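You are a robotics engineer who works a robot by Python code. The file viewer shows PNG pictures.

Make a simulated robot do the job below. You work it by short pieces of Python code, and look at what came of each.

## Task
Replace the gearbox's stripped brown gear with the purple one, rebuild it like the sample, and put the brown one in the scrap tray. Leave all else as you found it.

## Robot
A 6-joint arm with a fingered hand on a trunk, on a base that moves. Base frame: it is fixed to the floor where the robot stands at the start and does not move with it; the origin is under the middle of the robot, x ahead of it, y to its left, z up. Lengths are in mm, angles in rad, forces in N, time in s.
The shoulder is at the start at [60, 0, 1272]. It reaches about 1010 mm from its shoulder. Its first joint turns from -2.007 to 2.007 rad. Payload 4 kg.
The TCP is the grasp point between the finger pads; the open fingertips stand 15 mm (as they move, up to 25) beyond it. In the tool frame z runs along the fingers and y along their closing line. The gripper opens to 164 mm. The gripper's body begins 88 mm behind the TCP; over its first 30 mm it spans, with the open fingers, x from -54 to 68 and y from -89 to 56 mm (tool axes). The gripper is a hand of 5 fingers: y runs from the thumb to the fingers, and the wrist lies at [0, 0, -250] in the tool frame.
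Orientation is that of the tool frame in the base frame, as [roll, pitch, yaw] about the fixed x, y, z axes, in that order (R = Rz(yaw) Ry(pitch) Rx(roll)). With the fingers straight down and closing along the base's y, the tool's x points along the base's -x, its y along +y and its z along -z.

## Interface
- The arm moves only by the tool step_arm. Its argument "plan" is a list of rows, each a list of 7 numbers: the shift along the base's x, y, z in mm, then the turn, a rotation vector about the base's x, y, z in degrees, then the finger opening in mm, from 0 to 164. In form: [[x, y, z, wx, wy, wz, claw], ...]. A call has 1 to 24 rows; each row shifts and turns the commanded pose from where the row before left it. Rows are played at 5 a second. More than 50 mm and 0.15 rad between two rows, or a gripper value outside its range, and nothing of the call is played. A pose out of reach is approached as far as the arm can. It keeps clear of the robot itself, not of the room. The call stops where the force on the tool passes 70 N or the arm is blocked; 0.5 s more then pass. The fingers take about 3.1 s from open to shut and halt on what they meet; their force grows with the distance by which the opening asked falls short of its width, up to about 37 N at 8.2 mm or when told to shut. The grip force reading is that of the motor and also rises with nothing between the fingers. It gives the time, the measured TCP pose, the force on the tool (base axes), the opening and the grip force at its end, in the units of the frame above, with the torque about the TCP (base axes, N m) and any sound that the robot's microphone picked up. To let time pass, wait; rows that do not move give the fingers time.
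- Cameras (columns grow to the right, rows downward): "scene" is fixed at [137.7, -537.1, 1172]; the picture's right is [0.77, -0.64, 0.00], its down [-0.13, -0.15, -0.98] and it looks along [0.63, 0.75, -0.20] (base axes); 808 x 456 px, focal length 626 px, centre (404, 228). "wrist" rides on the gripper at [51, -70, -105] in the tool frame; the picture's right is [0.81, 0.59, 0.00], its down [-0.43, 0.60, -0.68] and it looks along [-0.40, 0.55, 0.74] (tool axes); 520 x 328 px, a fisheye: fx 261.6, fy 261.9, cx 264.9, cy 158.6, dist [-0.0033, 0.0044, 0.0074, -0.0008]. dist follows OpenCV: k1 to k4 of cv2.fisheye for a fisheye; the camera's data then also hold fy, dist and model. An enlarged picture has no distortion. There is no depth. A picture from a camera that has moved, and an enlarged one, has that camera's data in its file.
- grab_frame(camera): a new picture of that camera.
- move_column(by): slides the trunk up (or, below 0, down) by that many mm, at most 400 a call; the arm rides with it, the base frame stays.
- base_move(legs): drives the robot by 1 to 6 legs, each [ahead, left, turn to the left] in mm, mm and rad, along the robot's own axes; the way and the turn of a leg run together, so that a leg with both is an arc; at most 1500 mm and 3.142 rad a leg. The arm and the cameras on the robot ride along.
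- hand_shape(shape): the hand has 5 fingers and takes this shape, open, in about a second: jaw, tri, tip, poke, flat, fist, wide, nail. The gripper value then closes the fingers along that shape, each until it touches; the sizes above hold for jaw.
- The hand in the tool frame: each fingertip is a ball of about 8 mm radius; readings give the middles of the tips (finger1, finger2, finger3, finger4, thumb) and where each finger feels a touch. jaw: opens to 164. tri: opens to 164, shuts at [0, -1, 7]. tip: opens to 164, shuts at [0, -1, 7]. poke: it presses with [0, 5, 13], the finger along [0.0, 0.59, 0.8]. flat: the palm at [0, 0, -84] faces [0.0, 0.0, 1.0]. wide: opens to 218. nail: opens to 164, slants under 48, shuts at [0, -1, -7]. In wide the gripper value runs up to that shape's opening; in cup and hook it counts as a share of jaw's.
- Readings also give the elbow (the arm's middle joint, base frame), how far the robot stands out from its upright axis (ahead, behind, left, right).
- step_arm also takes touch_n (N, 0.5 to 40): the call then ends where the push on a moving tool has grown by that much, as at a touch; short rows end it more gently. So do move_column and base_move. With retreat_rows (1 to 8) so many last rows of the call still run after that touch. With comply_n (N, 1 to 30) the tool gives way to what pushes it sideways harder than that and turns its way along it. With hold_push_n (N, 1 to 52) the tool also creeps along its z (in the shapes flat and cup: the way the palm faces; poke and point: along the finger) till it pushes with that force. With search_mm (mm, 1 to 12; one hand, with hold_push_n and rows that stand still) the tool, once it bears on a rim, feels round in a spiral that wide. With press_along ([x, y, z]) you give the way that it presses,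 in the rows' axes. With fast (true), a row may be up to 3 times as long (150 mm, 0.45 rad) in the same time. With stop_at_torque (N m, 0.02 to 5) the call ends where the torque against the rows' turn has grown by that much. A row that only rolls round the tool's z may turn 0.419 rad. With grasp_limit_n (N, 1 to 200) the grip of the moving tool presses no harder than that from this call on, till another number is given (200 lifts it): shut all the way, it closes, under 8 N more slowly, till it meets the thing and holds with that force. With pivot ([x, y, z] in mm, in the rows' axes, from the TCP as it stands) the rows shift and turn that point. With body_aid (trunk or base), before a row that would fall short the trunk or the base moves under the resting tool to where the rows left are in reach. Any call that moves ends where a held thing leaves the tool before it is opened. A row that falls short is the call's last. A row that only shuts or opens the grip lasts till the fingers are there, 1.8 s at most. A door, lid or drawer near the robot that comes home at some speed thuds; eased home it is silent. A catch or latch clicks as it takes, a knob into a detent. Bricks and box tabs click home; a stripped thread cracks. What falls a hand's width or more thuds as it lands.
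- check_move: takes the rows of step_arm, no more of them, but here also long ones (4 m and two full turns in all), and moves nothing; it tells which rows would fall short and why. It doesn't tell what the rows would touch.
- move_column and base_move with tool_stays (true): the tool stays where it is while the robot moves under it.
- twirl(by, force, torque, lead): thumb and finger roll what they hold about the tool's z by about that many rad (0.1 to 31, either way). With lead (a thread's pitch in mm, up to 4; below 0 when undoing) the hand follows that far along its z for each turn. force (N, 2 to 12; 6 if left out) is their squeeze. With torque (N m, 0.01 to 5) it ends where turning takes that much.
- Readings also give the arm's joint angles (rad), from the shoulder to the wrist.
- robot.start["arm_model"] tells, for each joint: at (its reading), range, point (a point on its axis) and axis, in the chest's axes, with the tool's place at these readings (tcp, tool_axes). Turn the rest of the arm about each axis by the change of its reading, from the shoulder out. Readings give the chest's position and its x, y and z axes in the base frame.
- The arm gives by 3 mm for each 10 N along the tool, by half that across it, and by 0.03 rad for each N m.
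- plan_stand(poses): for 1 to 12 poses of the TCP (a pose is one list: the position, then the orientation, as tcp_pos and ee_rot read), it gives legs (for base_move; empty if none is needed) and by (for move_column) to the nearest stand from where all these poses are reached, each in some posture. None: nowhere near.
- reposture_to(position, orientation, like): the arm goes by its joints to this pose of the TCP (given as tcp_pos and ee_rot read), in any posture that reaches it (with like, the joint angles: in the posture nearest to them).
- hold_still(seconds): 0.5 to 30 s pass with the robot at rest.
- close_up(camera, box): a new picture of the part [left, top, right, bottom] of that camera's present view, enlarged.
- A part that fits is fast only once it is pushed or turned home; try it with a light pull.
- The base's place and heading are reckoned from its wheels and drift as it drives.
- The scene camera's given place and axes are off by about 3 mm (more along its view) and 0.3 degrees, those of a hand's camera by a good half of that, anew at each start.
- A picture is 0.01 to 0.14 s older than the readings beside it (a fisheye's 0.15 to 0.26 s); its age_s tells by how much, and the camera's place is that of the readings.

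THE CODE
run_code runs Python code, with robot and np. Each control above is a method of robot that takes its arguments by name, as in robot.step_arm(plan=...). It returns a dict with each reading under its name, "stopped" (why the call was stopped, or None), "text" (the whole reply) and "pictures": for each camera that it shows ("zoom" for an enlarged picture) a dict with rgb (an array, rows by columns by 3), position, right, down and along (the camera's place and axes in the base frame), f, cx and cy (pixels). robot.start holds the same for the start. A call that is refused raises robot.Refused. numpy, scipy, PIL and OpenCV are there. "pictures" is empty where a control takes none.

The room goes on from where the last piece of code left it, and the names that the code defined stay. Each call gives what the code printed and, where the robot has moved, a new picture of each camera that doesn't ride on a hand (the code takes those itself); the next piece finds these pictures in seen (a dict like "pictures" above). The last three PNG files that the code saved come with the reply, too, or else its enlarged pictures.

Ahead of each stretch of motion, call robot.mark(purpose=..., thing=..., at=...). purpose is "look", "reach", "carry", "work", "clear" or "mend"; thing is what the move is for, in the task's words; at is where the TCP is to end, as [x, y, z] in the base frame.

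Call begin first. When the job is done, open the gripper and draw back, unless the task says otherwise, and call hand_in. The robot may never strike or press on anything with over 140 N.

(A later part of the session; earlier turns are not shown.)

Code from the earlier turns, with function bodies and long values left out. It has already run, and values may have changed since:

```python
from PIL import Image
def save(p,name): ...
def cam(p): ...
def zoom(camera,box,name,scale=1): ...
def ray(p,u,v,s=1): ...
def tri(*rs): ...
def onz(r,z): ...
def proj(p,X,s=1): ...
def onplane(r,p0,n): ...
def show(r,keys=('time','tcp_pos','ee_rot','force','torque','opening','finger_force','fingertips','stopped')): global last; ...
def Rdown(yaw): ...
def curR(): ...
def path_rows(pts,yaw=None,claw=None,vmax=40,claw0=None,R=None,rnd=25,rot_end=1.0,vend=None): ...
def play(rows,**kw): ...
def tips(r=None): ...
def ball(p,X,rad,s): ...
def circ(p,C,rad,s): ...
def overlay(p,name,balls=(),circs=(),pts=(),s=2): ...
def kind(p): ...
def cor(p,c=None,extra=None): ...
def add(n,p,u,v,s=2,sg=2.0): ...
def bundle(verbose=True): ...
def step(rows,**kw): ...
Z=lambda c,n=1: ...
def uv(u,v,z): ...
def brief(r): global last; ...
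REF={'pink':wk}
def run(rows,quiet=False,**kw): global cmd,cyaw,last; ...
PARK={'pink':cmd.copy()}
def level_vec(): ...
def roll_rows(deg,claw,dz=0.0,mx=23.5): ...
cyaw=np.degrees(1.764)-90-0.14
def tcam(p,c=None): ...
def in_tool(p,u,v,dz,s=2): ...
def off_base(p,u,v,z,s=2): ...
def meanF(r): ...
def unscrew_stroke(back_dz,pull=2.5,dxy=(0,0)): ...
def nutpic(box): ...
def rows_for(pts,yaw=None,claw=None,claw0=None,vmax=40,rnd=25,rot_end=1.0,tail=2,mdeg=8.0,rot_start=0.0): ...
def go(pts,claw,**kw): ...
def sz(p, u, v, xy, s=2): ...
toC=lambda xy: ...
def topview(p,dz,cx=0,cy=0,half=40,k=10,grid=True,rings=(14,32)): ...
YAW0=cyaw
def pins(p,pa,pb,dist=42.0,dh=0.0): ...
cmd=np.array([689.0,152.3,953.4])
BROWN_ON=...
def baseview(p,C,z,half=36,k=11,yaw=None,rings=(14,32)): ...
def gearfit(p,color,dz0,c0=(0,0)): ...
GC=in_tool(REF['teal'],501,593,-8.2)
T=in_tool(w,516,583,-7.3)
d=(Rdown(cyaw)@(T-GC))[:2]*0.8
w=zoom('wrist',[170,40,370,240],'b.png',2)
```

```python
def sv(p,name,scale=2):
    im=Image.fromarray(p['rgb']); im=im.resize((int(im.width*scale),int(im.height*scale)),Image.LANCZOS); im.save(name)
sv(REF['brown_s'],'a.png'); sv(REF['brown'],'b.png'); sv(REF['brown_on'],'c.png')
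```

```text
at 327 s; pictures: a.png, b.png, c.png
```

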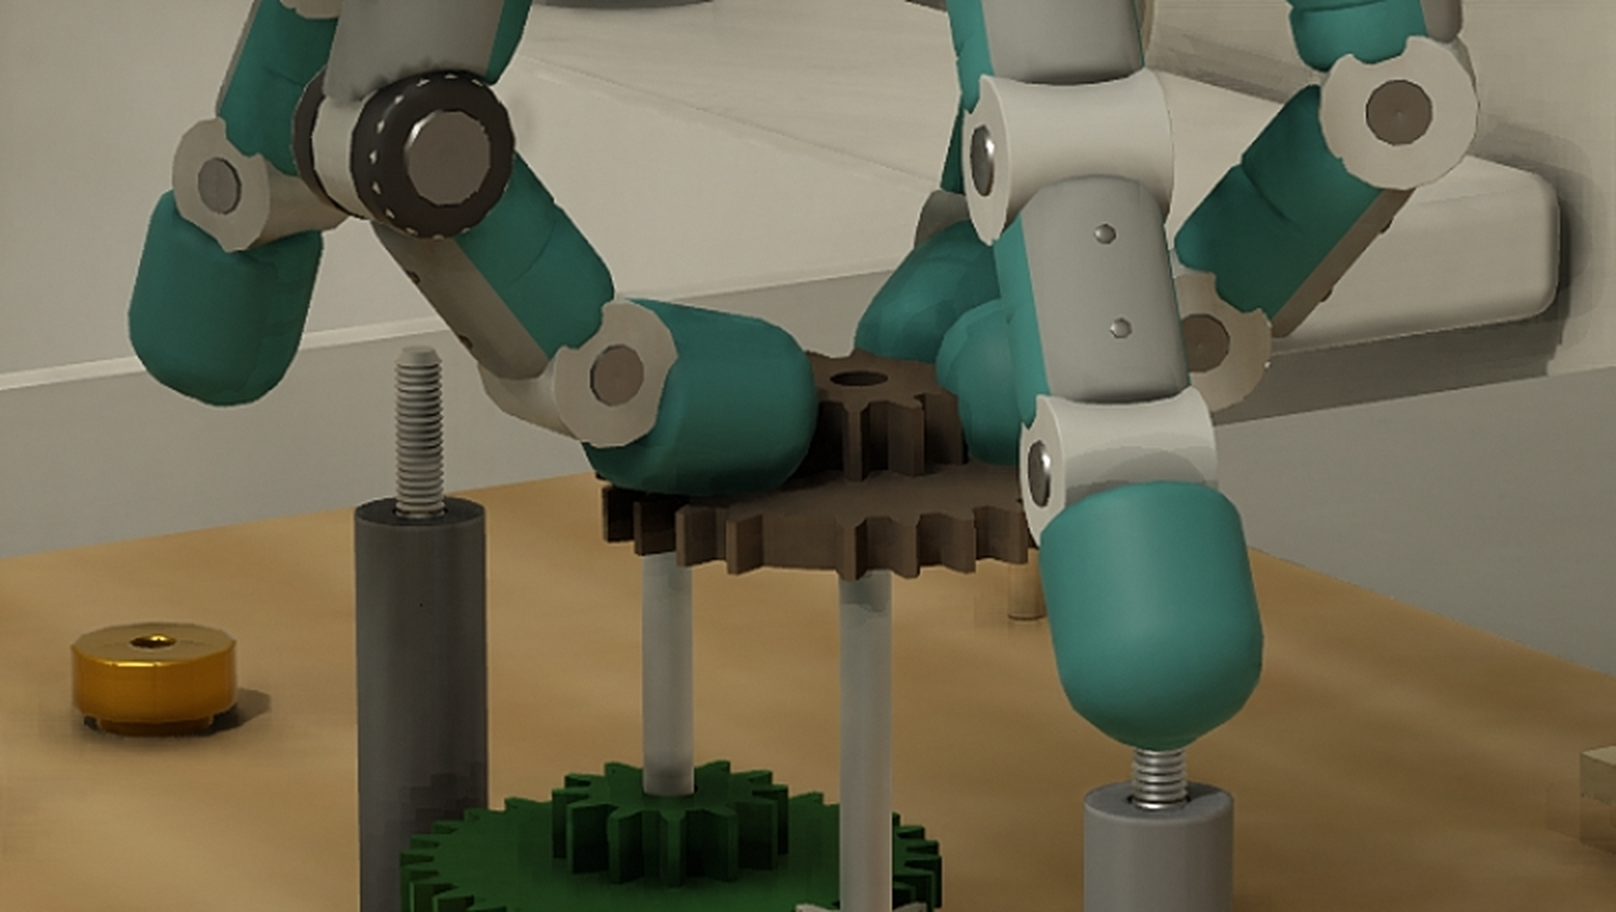

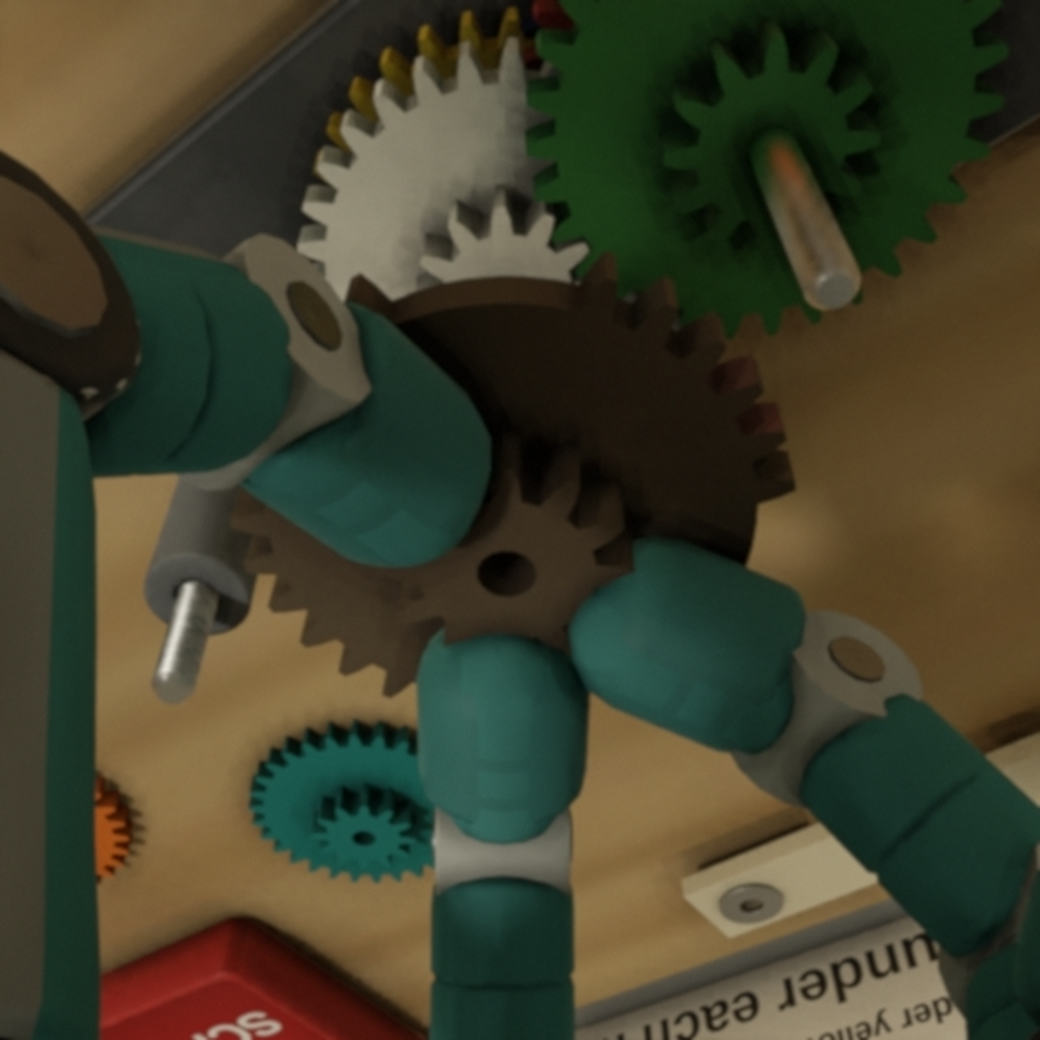

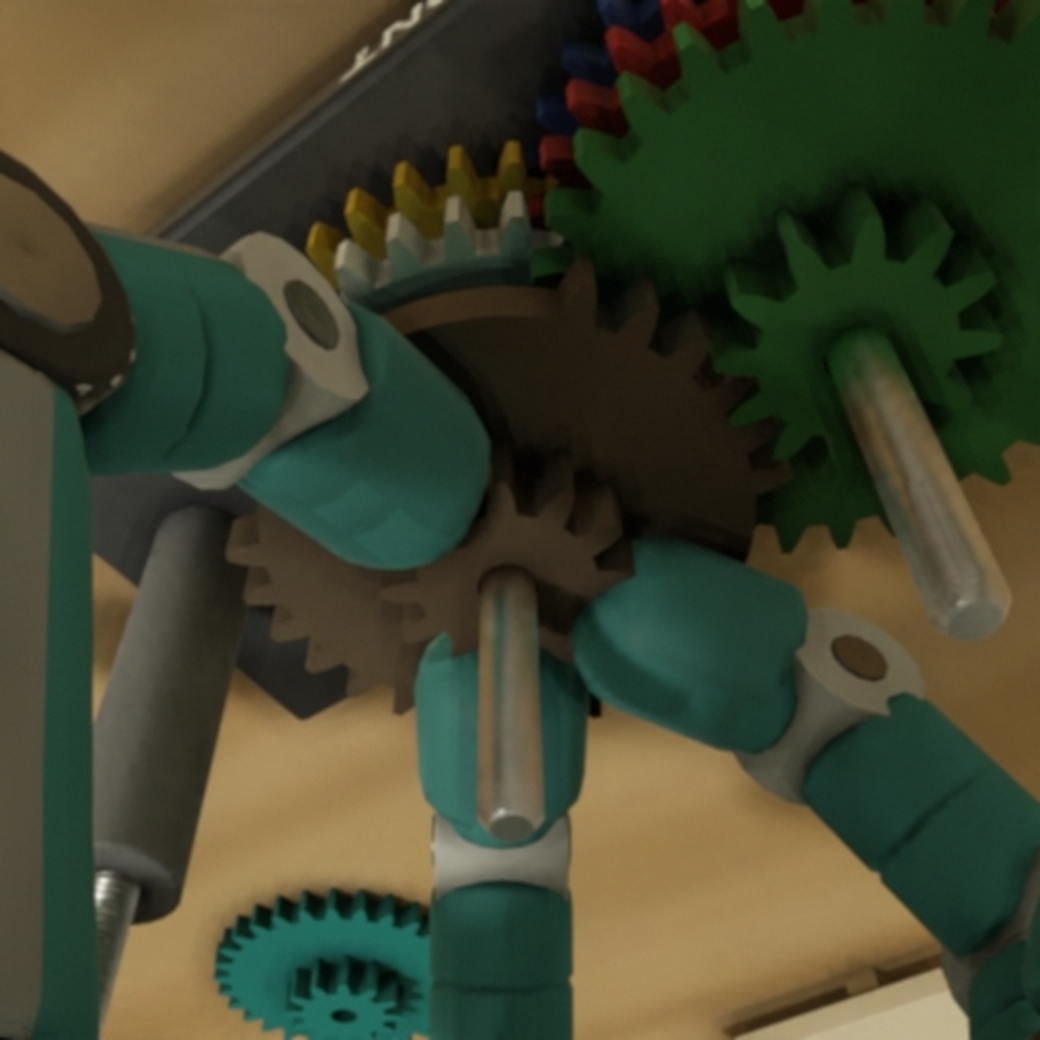

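```python
B_XY=np.array([689.0,151.8]); A_XY=np.array([693.3,194.3])
robot.mark(purpose='carry',thing='purple gear',at=[689.0,151.8,914.0])
r=go([[628,-110,960],[672,50,982],[*B_XY,982],[*B_XY,963.5]],claw=0,yaw=YAW0,vmax=36,rnd=30,tail=3,rot_end=0.7)
ps=zoom('scene',[322,215,447,285],'s1.png',2)
pw=zoom('wrist',[170,40,370,240],'w1.png',2)
```

```text
t=331.2 tcp=[688.9, 151.9, 963.4] cmd=[689.0, 151.8, 963.5] rot=[-3.137, -0.003, 1.481] F=[0.7, 0.2, 0.0] T=[-0.02, 0.01, 0.0] open=19.3 ff=4.8
   tips=[[97.9, -32.0, 1.0], [9.8, 12.6, -8.0], [-9.4, 14.2, -8.4], [-92.7, -29.7, 3.0], [0.0, -17.8, -7.6]]
   ['mean force: [-0.17, 0.08, -0.13]', 'touch: [-, [7.8, 8.7, -7.5], [-7.9, 8.0, -6.9], -, [0.0, -12.3, -8.2]]']
at 331 s; pictures: scene, s1.png, w1.png
```

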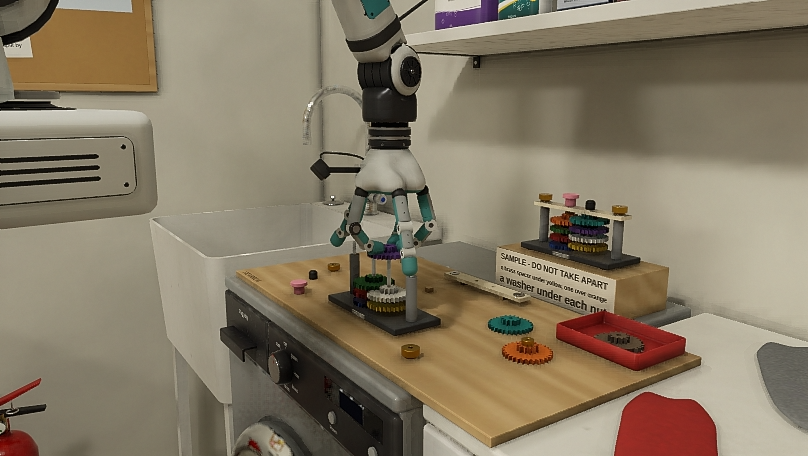

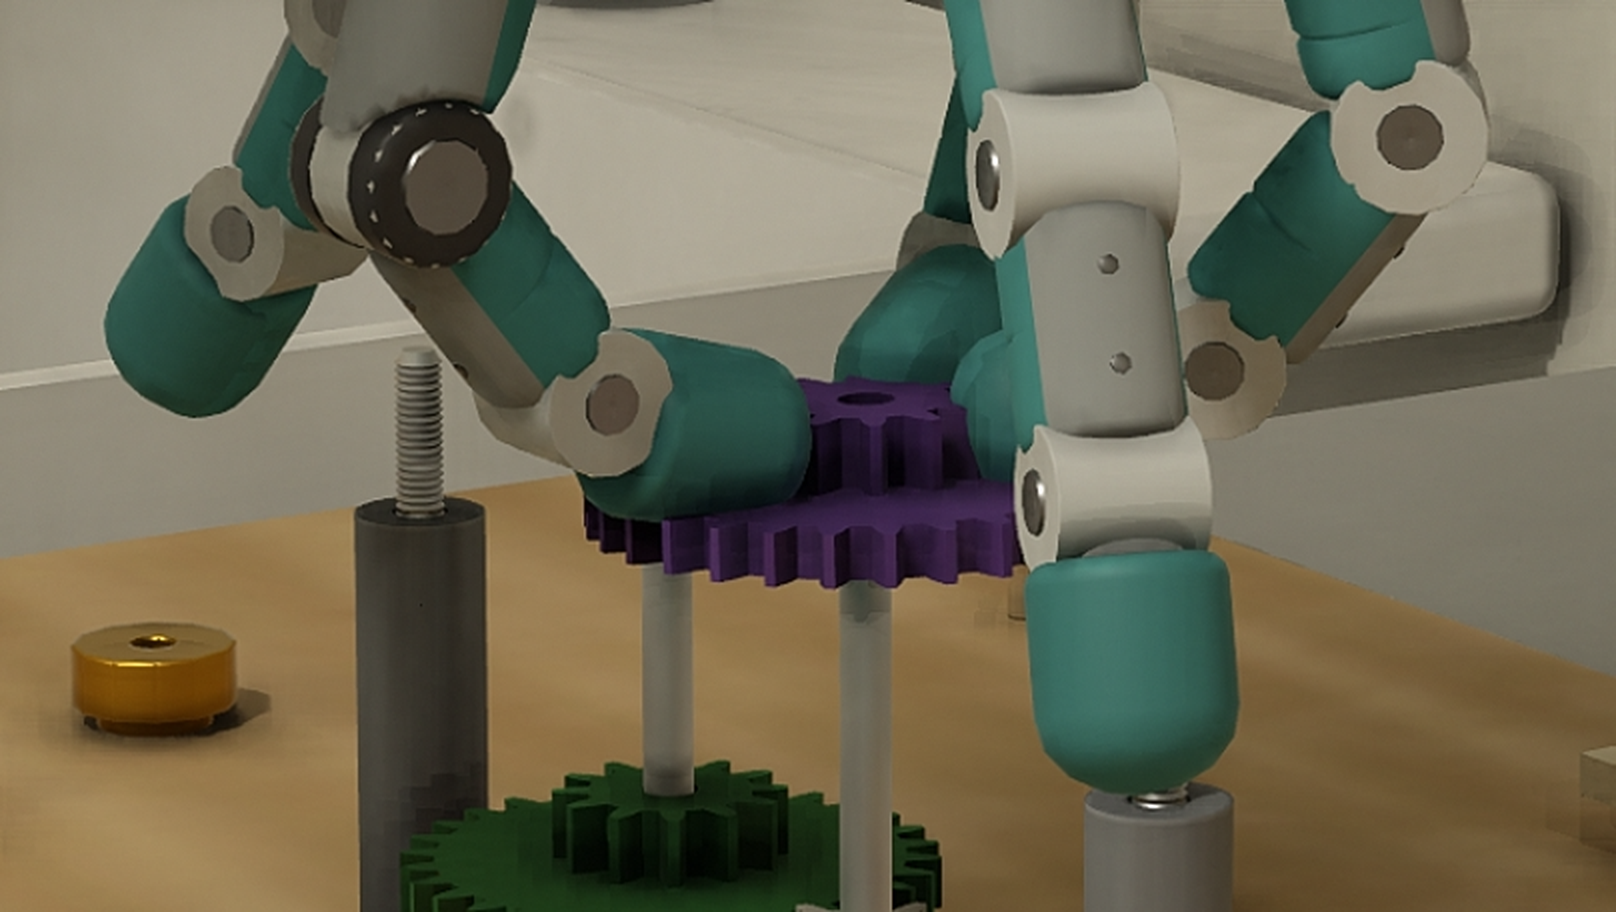

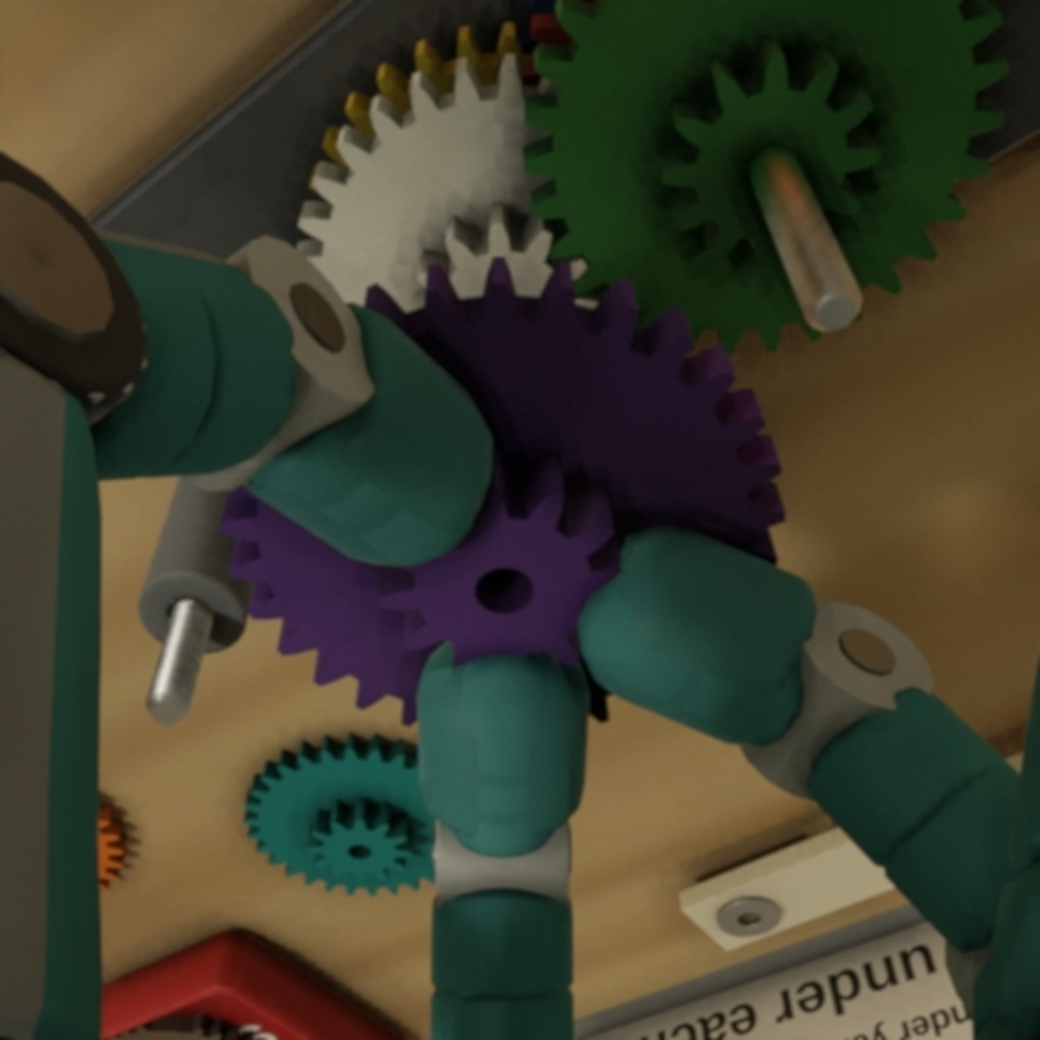

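```python
def hidB(p,pa,pr):
    dz,a,rr=pins(p,pa,pr,dist=99.2,dh=-3.1)
    return dz,a,rr,a+(rr-a)*42/99.2
print(hidB(pw,(835,305),(166,706)))
print(hidB(REF['brown'],(834,286),(173,685)))
print('hole',in_tool(pw,504,590,-8.2), 'brown hole',in_tool(REF['brown'],507,573,-7.5))
for dz in (9.6,):
    a=in_tool(pw,835,305,dz); rr=in_tool(pw,166,706,dz-3.1); print(a,rr,np.linalg.norm((a-rr)[:2]),a+(rr-a)*42/99.2)
pz=zoom('wrist',[215,70,350,205],'w2.png',2)
```

```text
(9.916283663211367, array([42.92052264, -0.24611345]), array([-56.27842195,  -0.70370564]), array([ 0.92096949, -0.43985208]))
(13.315943837790286, array([43.61233152, -0.29802161]), array([-55.58538323,  -0.97136282]), array([ 1.61329906, -0.58310559]))
hole [ 0.55664169 -1.27952572 -8.2       ] brown hole [ 1.87138412 -2.55627448 -7.5       ]
[42.93685498 -0.43811963  9.6       ] [-55.98323515  -0.89970923   6.5       ] 98.92116708382814 [ 1.05536521 -0.63355071  8.2875    ]
at 331 s; pictures: w2.png
```

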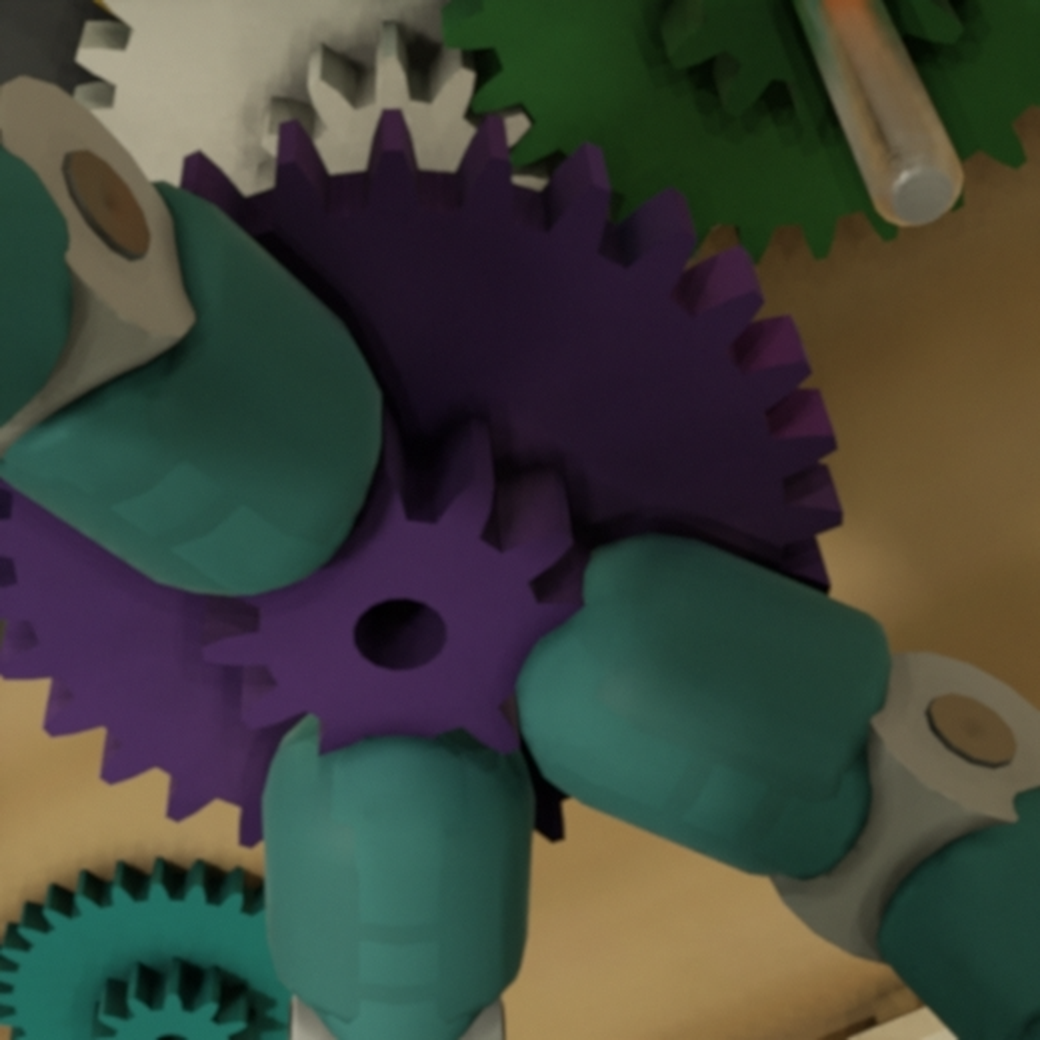

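```python
rows=[[0.45,0.25,-1.5,0,0,0,0]]+[[0,0,-1.5,0,0,0,0]]*4+[[0,0,-3,0,0,0,0]]*3+Z(0,3)
r=run(rows,touch_n=2.5)
ps=zoom('scene',[322,215,447,285],'s1.png',2)
pw=zoom('wrist',[170,40,370,240],'w1.png',2)
```

```text
t=333.6 tcp=[689.4, 152.5, 946.8] cmd=[689.4, 152.0, 947.0] rot=[-3.137, -0.003, 1.481] F=[-0.3, 1.9, 0.9] T=[-0.01, 0.0, -0.01] open=19.3 ff=5.0
   tips=[[97.9, -32.0, 1.0], [9.6, 14.3, -7.0], [-9.4, 14.2, -8.4], [-92.7, -29.7, 3.0], [0.0, -17.8, -7.6]]
   ['mean force: [0.06, 2.06, 0.39]', 'touch: [-, [8.2, 8.7, -7.1], [-7.6, 6.4, -6.7], -, [0.6, -11.8, -7.4]]']
at 334 s; pictures: scene, s1.png, w1.png
```

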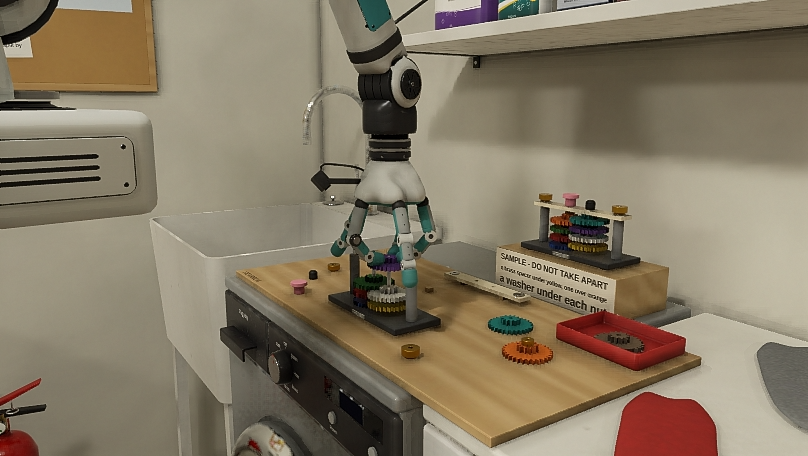

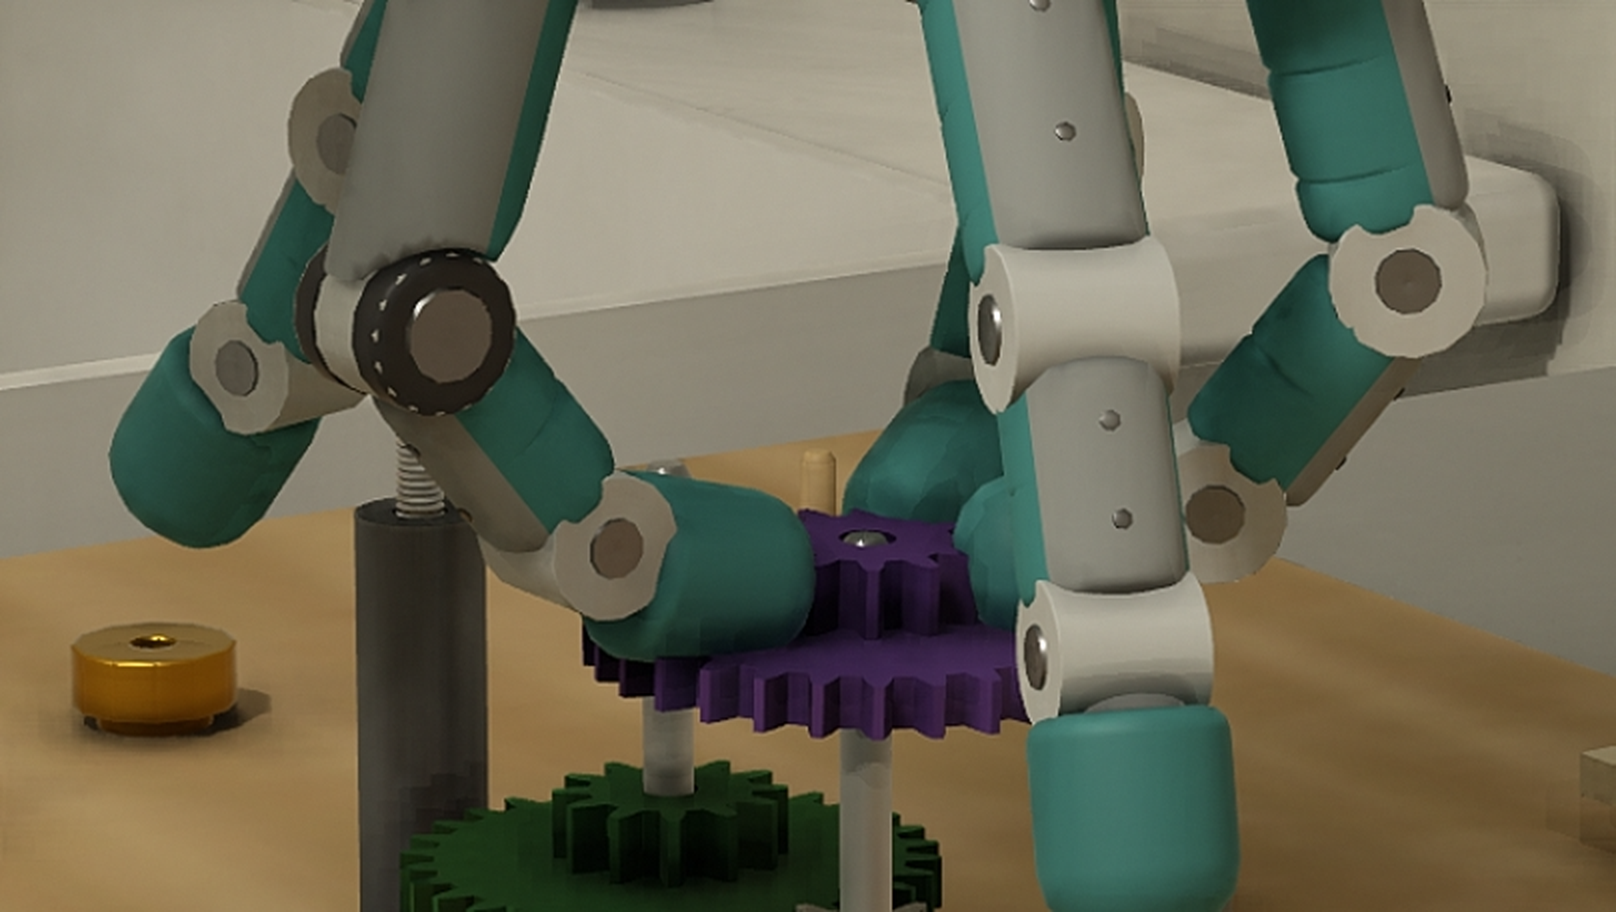

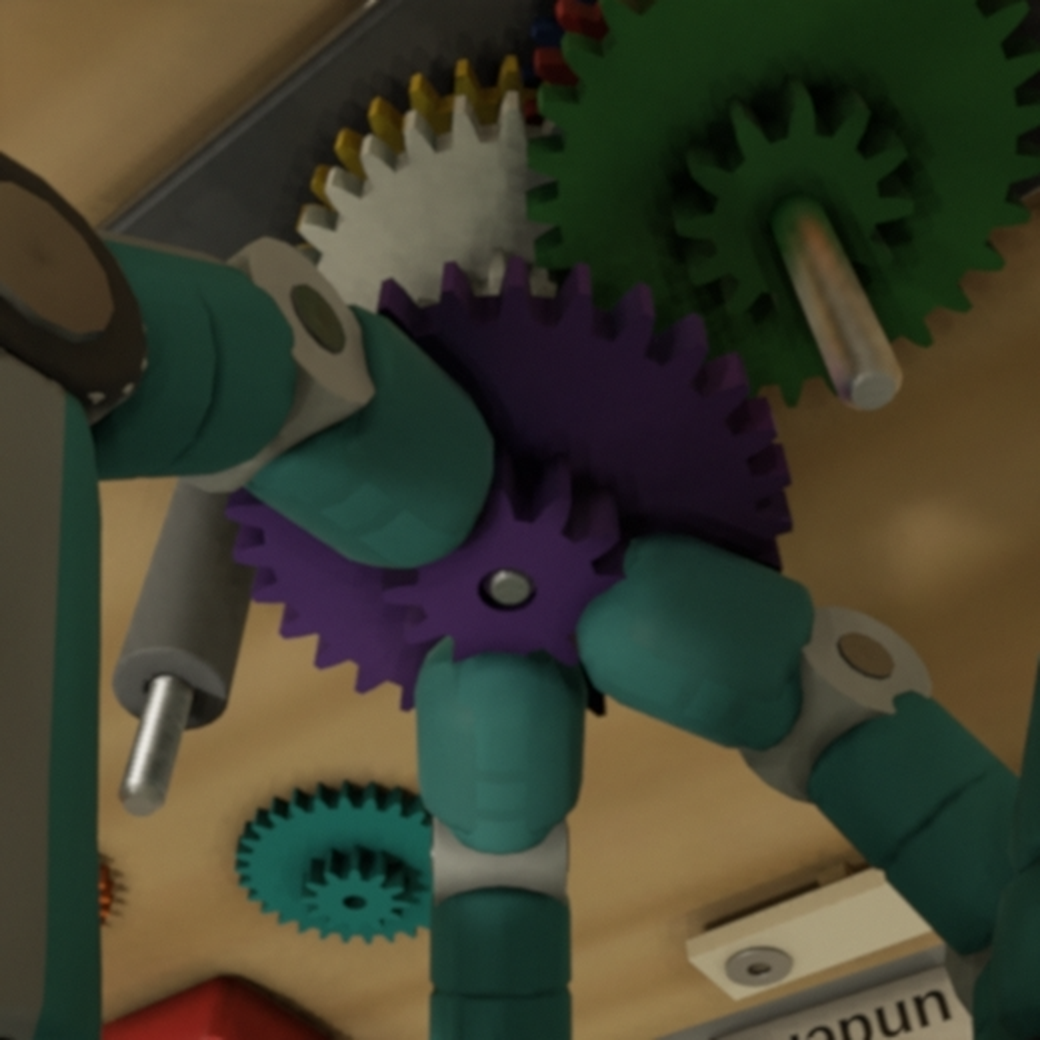

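```python
pz=robot.close_up(camera='wrist',box=[200,40,370,210])['pictures']['zoom']
a=np.array(topview(pz,0.0,cx=22,cy=0,half=45,k=11,grid=False)).astype(float)
b=np.array(topview(pz,947-915.0,cx=22,cy=0,half=45,k=11,grid=False)).astype(float)
Image.fromarray(np.clip(a*1.5,0,255).astype('u1')).save('a.png')
Image.fromarray(np.clip(b*1.5,0,255).astype('u1')).save('b.png')
Image.fromarray(np.clip((a+b)*0.9,0,255).astype('u1')).save('c.png')
```

```text
at 334 s; pictures: a.png, b.png, c.png
```

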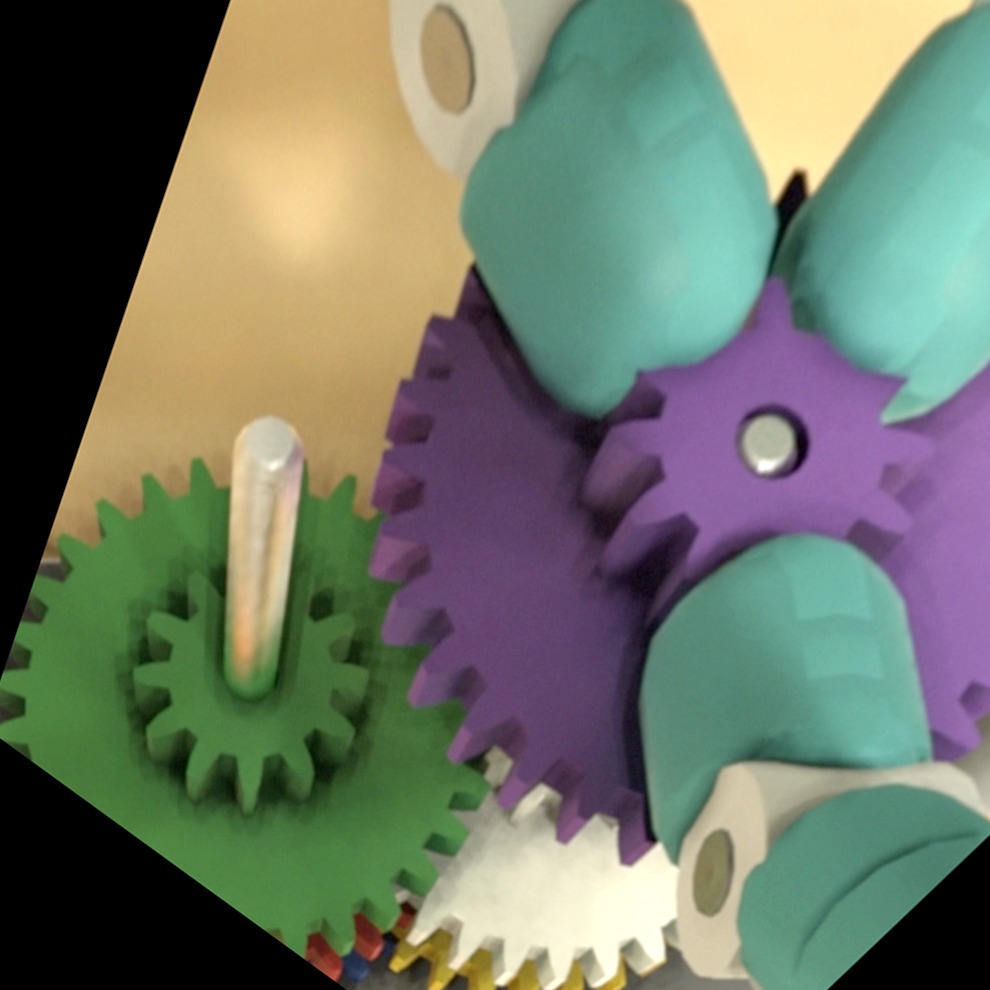

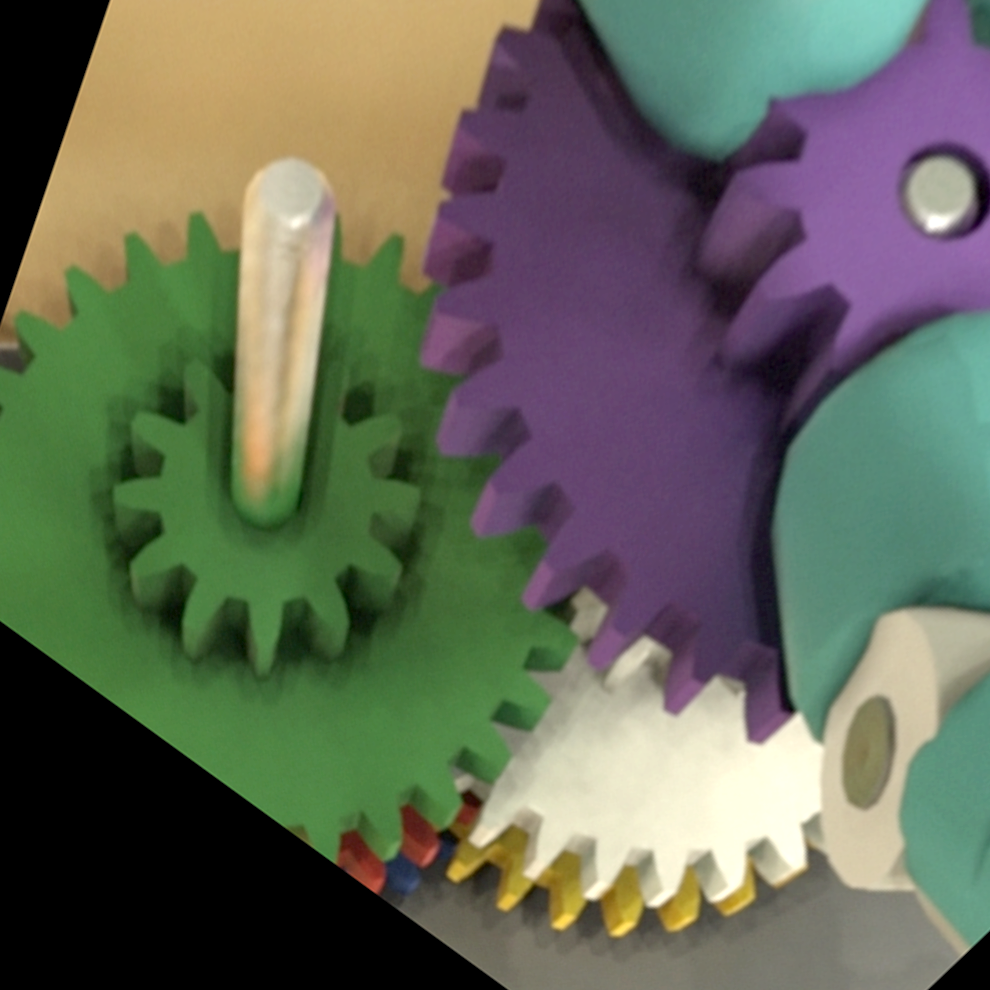

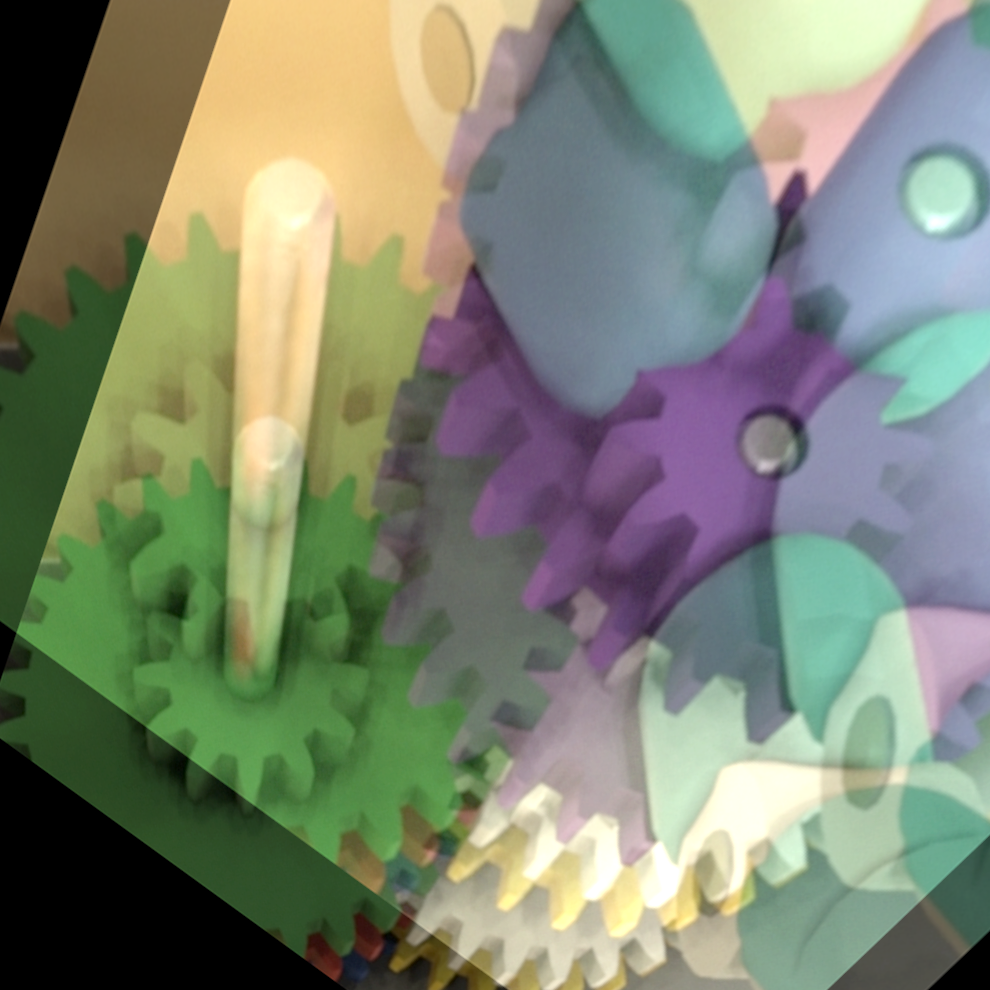

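```python
rows=[[0,0.35,-4,0,0,0,0]]*2+[[0,0,-4.5,0,0,0,0]]*3+[[0,0,-2.5,0,0,0,0]]*3+[[0,0,-1.3,0,0,0,0]]*3+Z(0,3)
r=run(rows,touch_n=2.5)
ps=zoom('scene',[322,235,447,305],'s1.png',2)
pw=zoom('wrist',[170,40,370,240],'w1.png',2)
```

```text
t=336.5 tcp=[691.1, 153.6, 914.9] cmd=[689.4, 152.8, 914.9] rot=[-3.137, -0.003, 1.481] F=[-0.9, -0.6, 0.4] T=[0.0, 0.0, 0.0] open=19.3 ff=5.3
   tips=[[97.9, -32.0, 1.0], [9.7, 13.4, -8.2], [-9.3, 12.5, -9.3], [-92.7, -29.7, 3.0], [-0.5, -18.1, -8.4]]
   ['touch: [-, [7.7, 8.7, -5.3], [-8.0, 6.8, -2.8], -, [0.0, -11.9, -3.2]]', "stopped in row 12: the force on the tool changed by as much as was asked; the commanded pose now lies on the row's line, as far along as the tool got"]
at 336 s; pictures: scene, s1.png, w1.png
```

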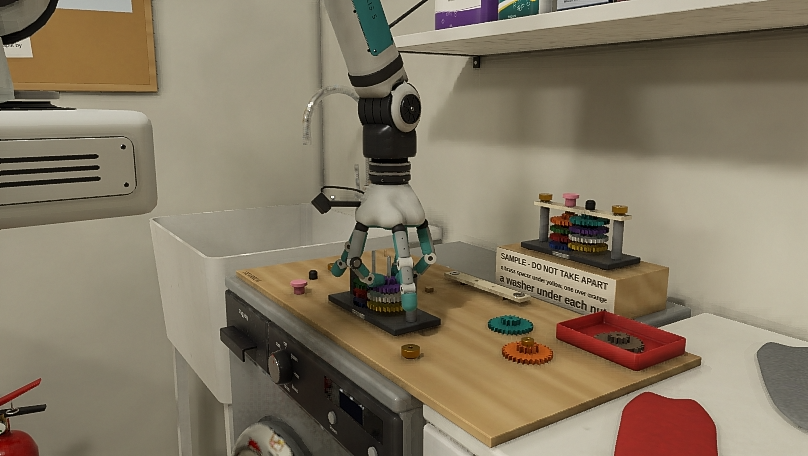

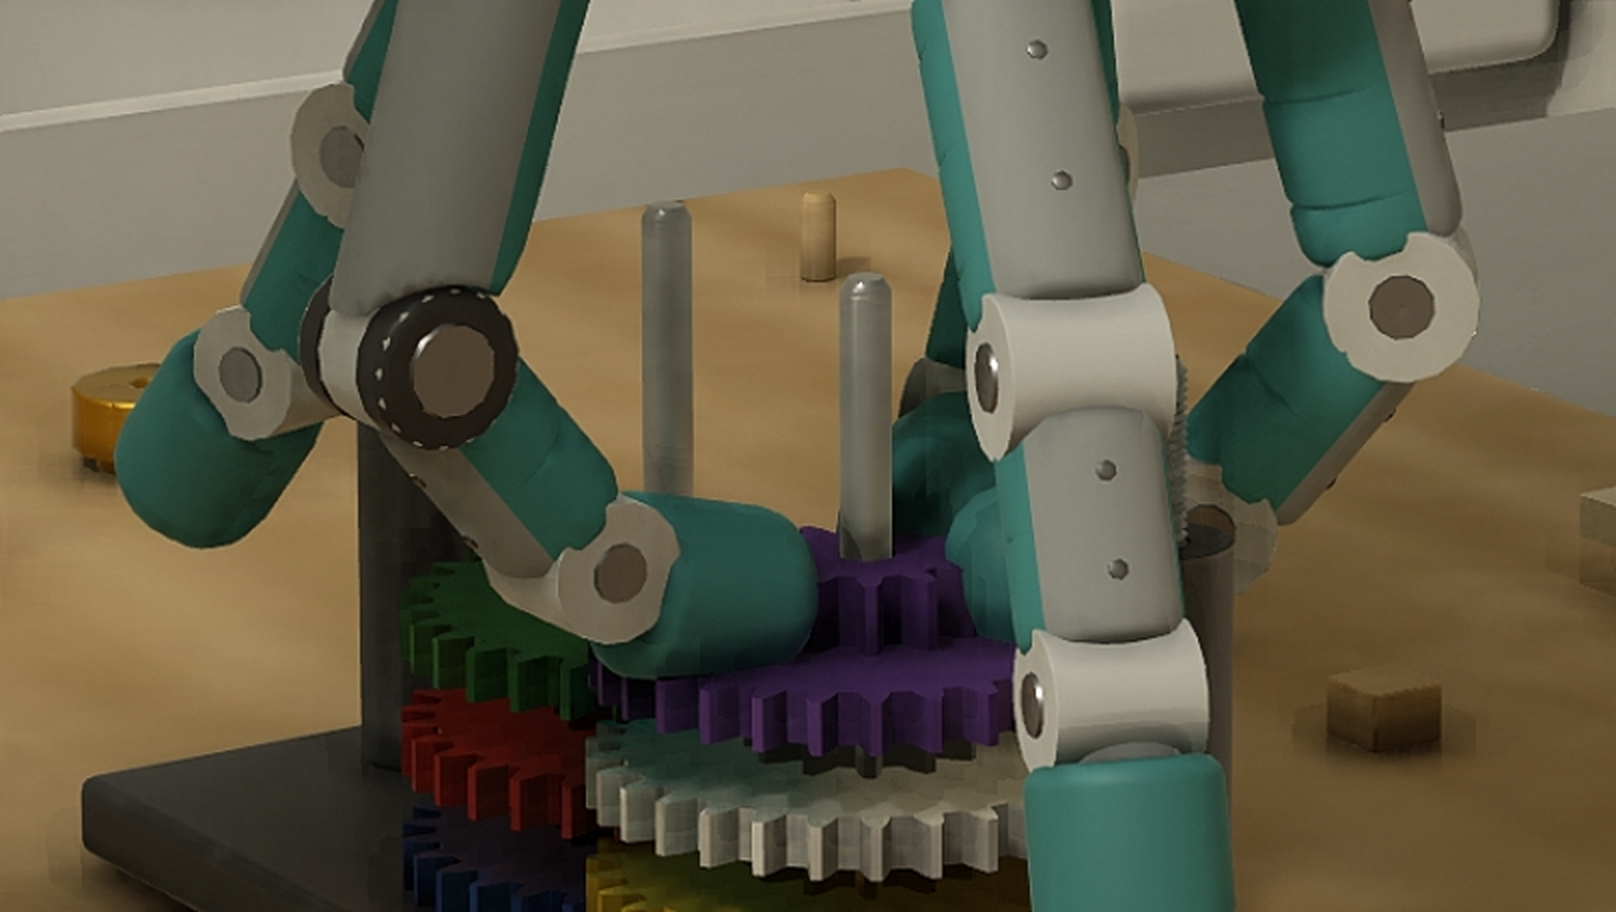

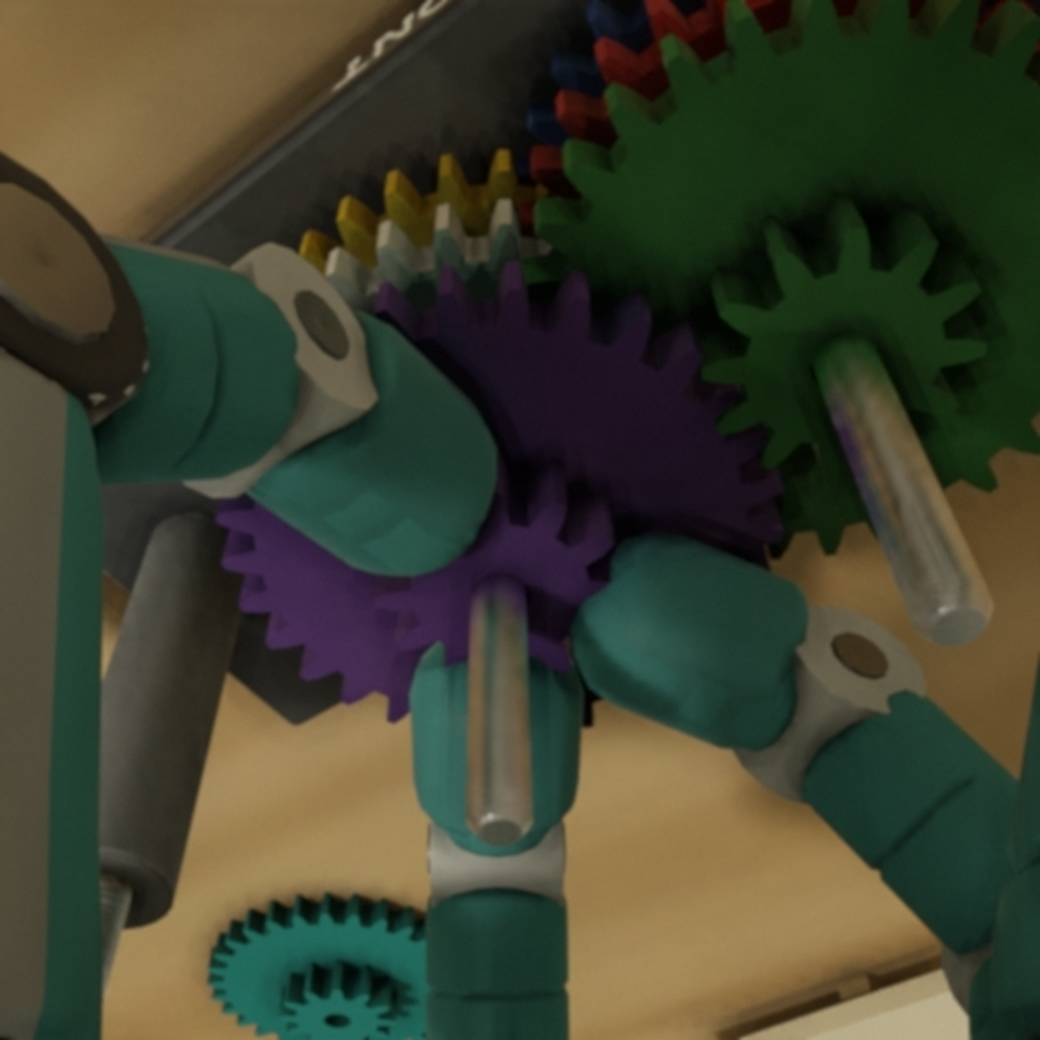

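```python
robot.mark(purpose='clear',thing='purple gear',at=[689.2,152.4,980])
run([[0,0,0,0,0,0,35]],quiet=True)
c0=cmd.copy()
rows=rows_for([[689.2,152.4,930],[689.2,152.4,984],[715,40,975],[735.5,-67.1,935],[735.5,-67.1,893]],claw=35,vmax=36,rnd=18,tail=3)
# split the marks where the hand is clear of the shafts
z=c0[2]+np.cumsum([q[2] for q in rows]); k=int(np.argmax(z>972))+1
print(len(rows),k)
robot.mark(purpose='reach',thing='orange gear with brass spacer',at=[735.5,-67.1,868.0])
r=run(rows)
ps=zoom('scene',[322,235,447,305],'s1.png',2)
pw=zoom('wrist',[170,40,370,240],'w1.png',2)
```

```text
t=338.2 tcp=[691.3, 153.6, 915.3] cmd=[689.4, 152.8, 914.9] rot=[-3.139, -0.003, 1.481] F=[0.3, 0.8, 0.7] T=[-0.03, -0.01, 0.03] open=34.8 ff=0.0
   tips=[[110.3, -35.9, -8.8], [15.0, 19.9, -7.7], [-15.5, 20.8, -7.7], [-111.1, -36.2, -9.1], [0.6, -24.6, -8.1]]
   ['mean force: [-0.51, -0.22, 0.56]', 'touch: [-, [15.3, 19.4, 0.1], -, -, -]']
16 4
t=341.5 tcp=[737.2, -66.6, 893.6] cmd=[735.5, -67.1, 893.0] rot=[-3.137, -0.003, 1.481] F=[-0.2, 0.3, -0.1] T=[-0.03, -0.01, 0.03] open=35.9 ff=0.0
   tips=[[111.8, -35.5, -10.4], [15.0, 20.8, -7.9], [-14.9, 21.5, -8.4], [-112.2, -36.2, -9.8], [0.6, -24.6, -8.1]]
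   ['mean force: [-0.15, 0.03, 0.21]']
at 342 s; pictures: scene, s1.png, w1.png
```

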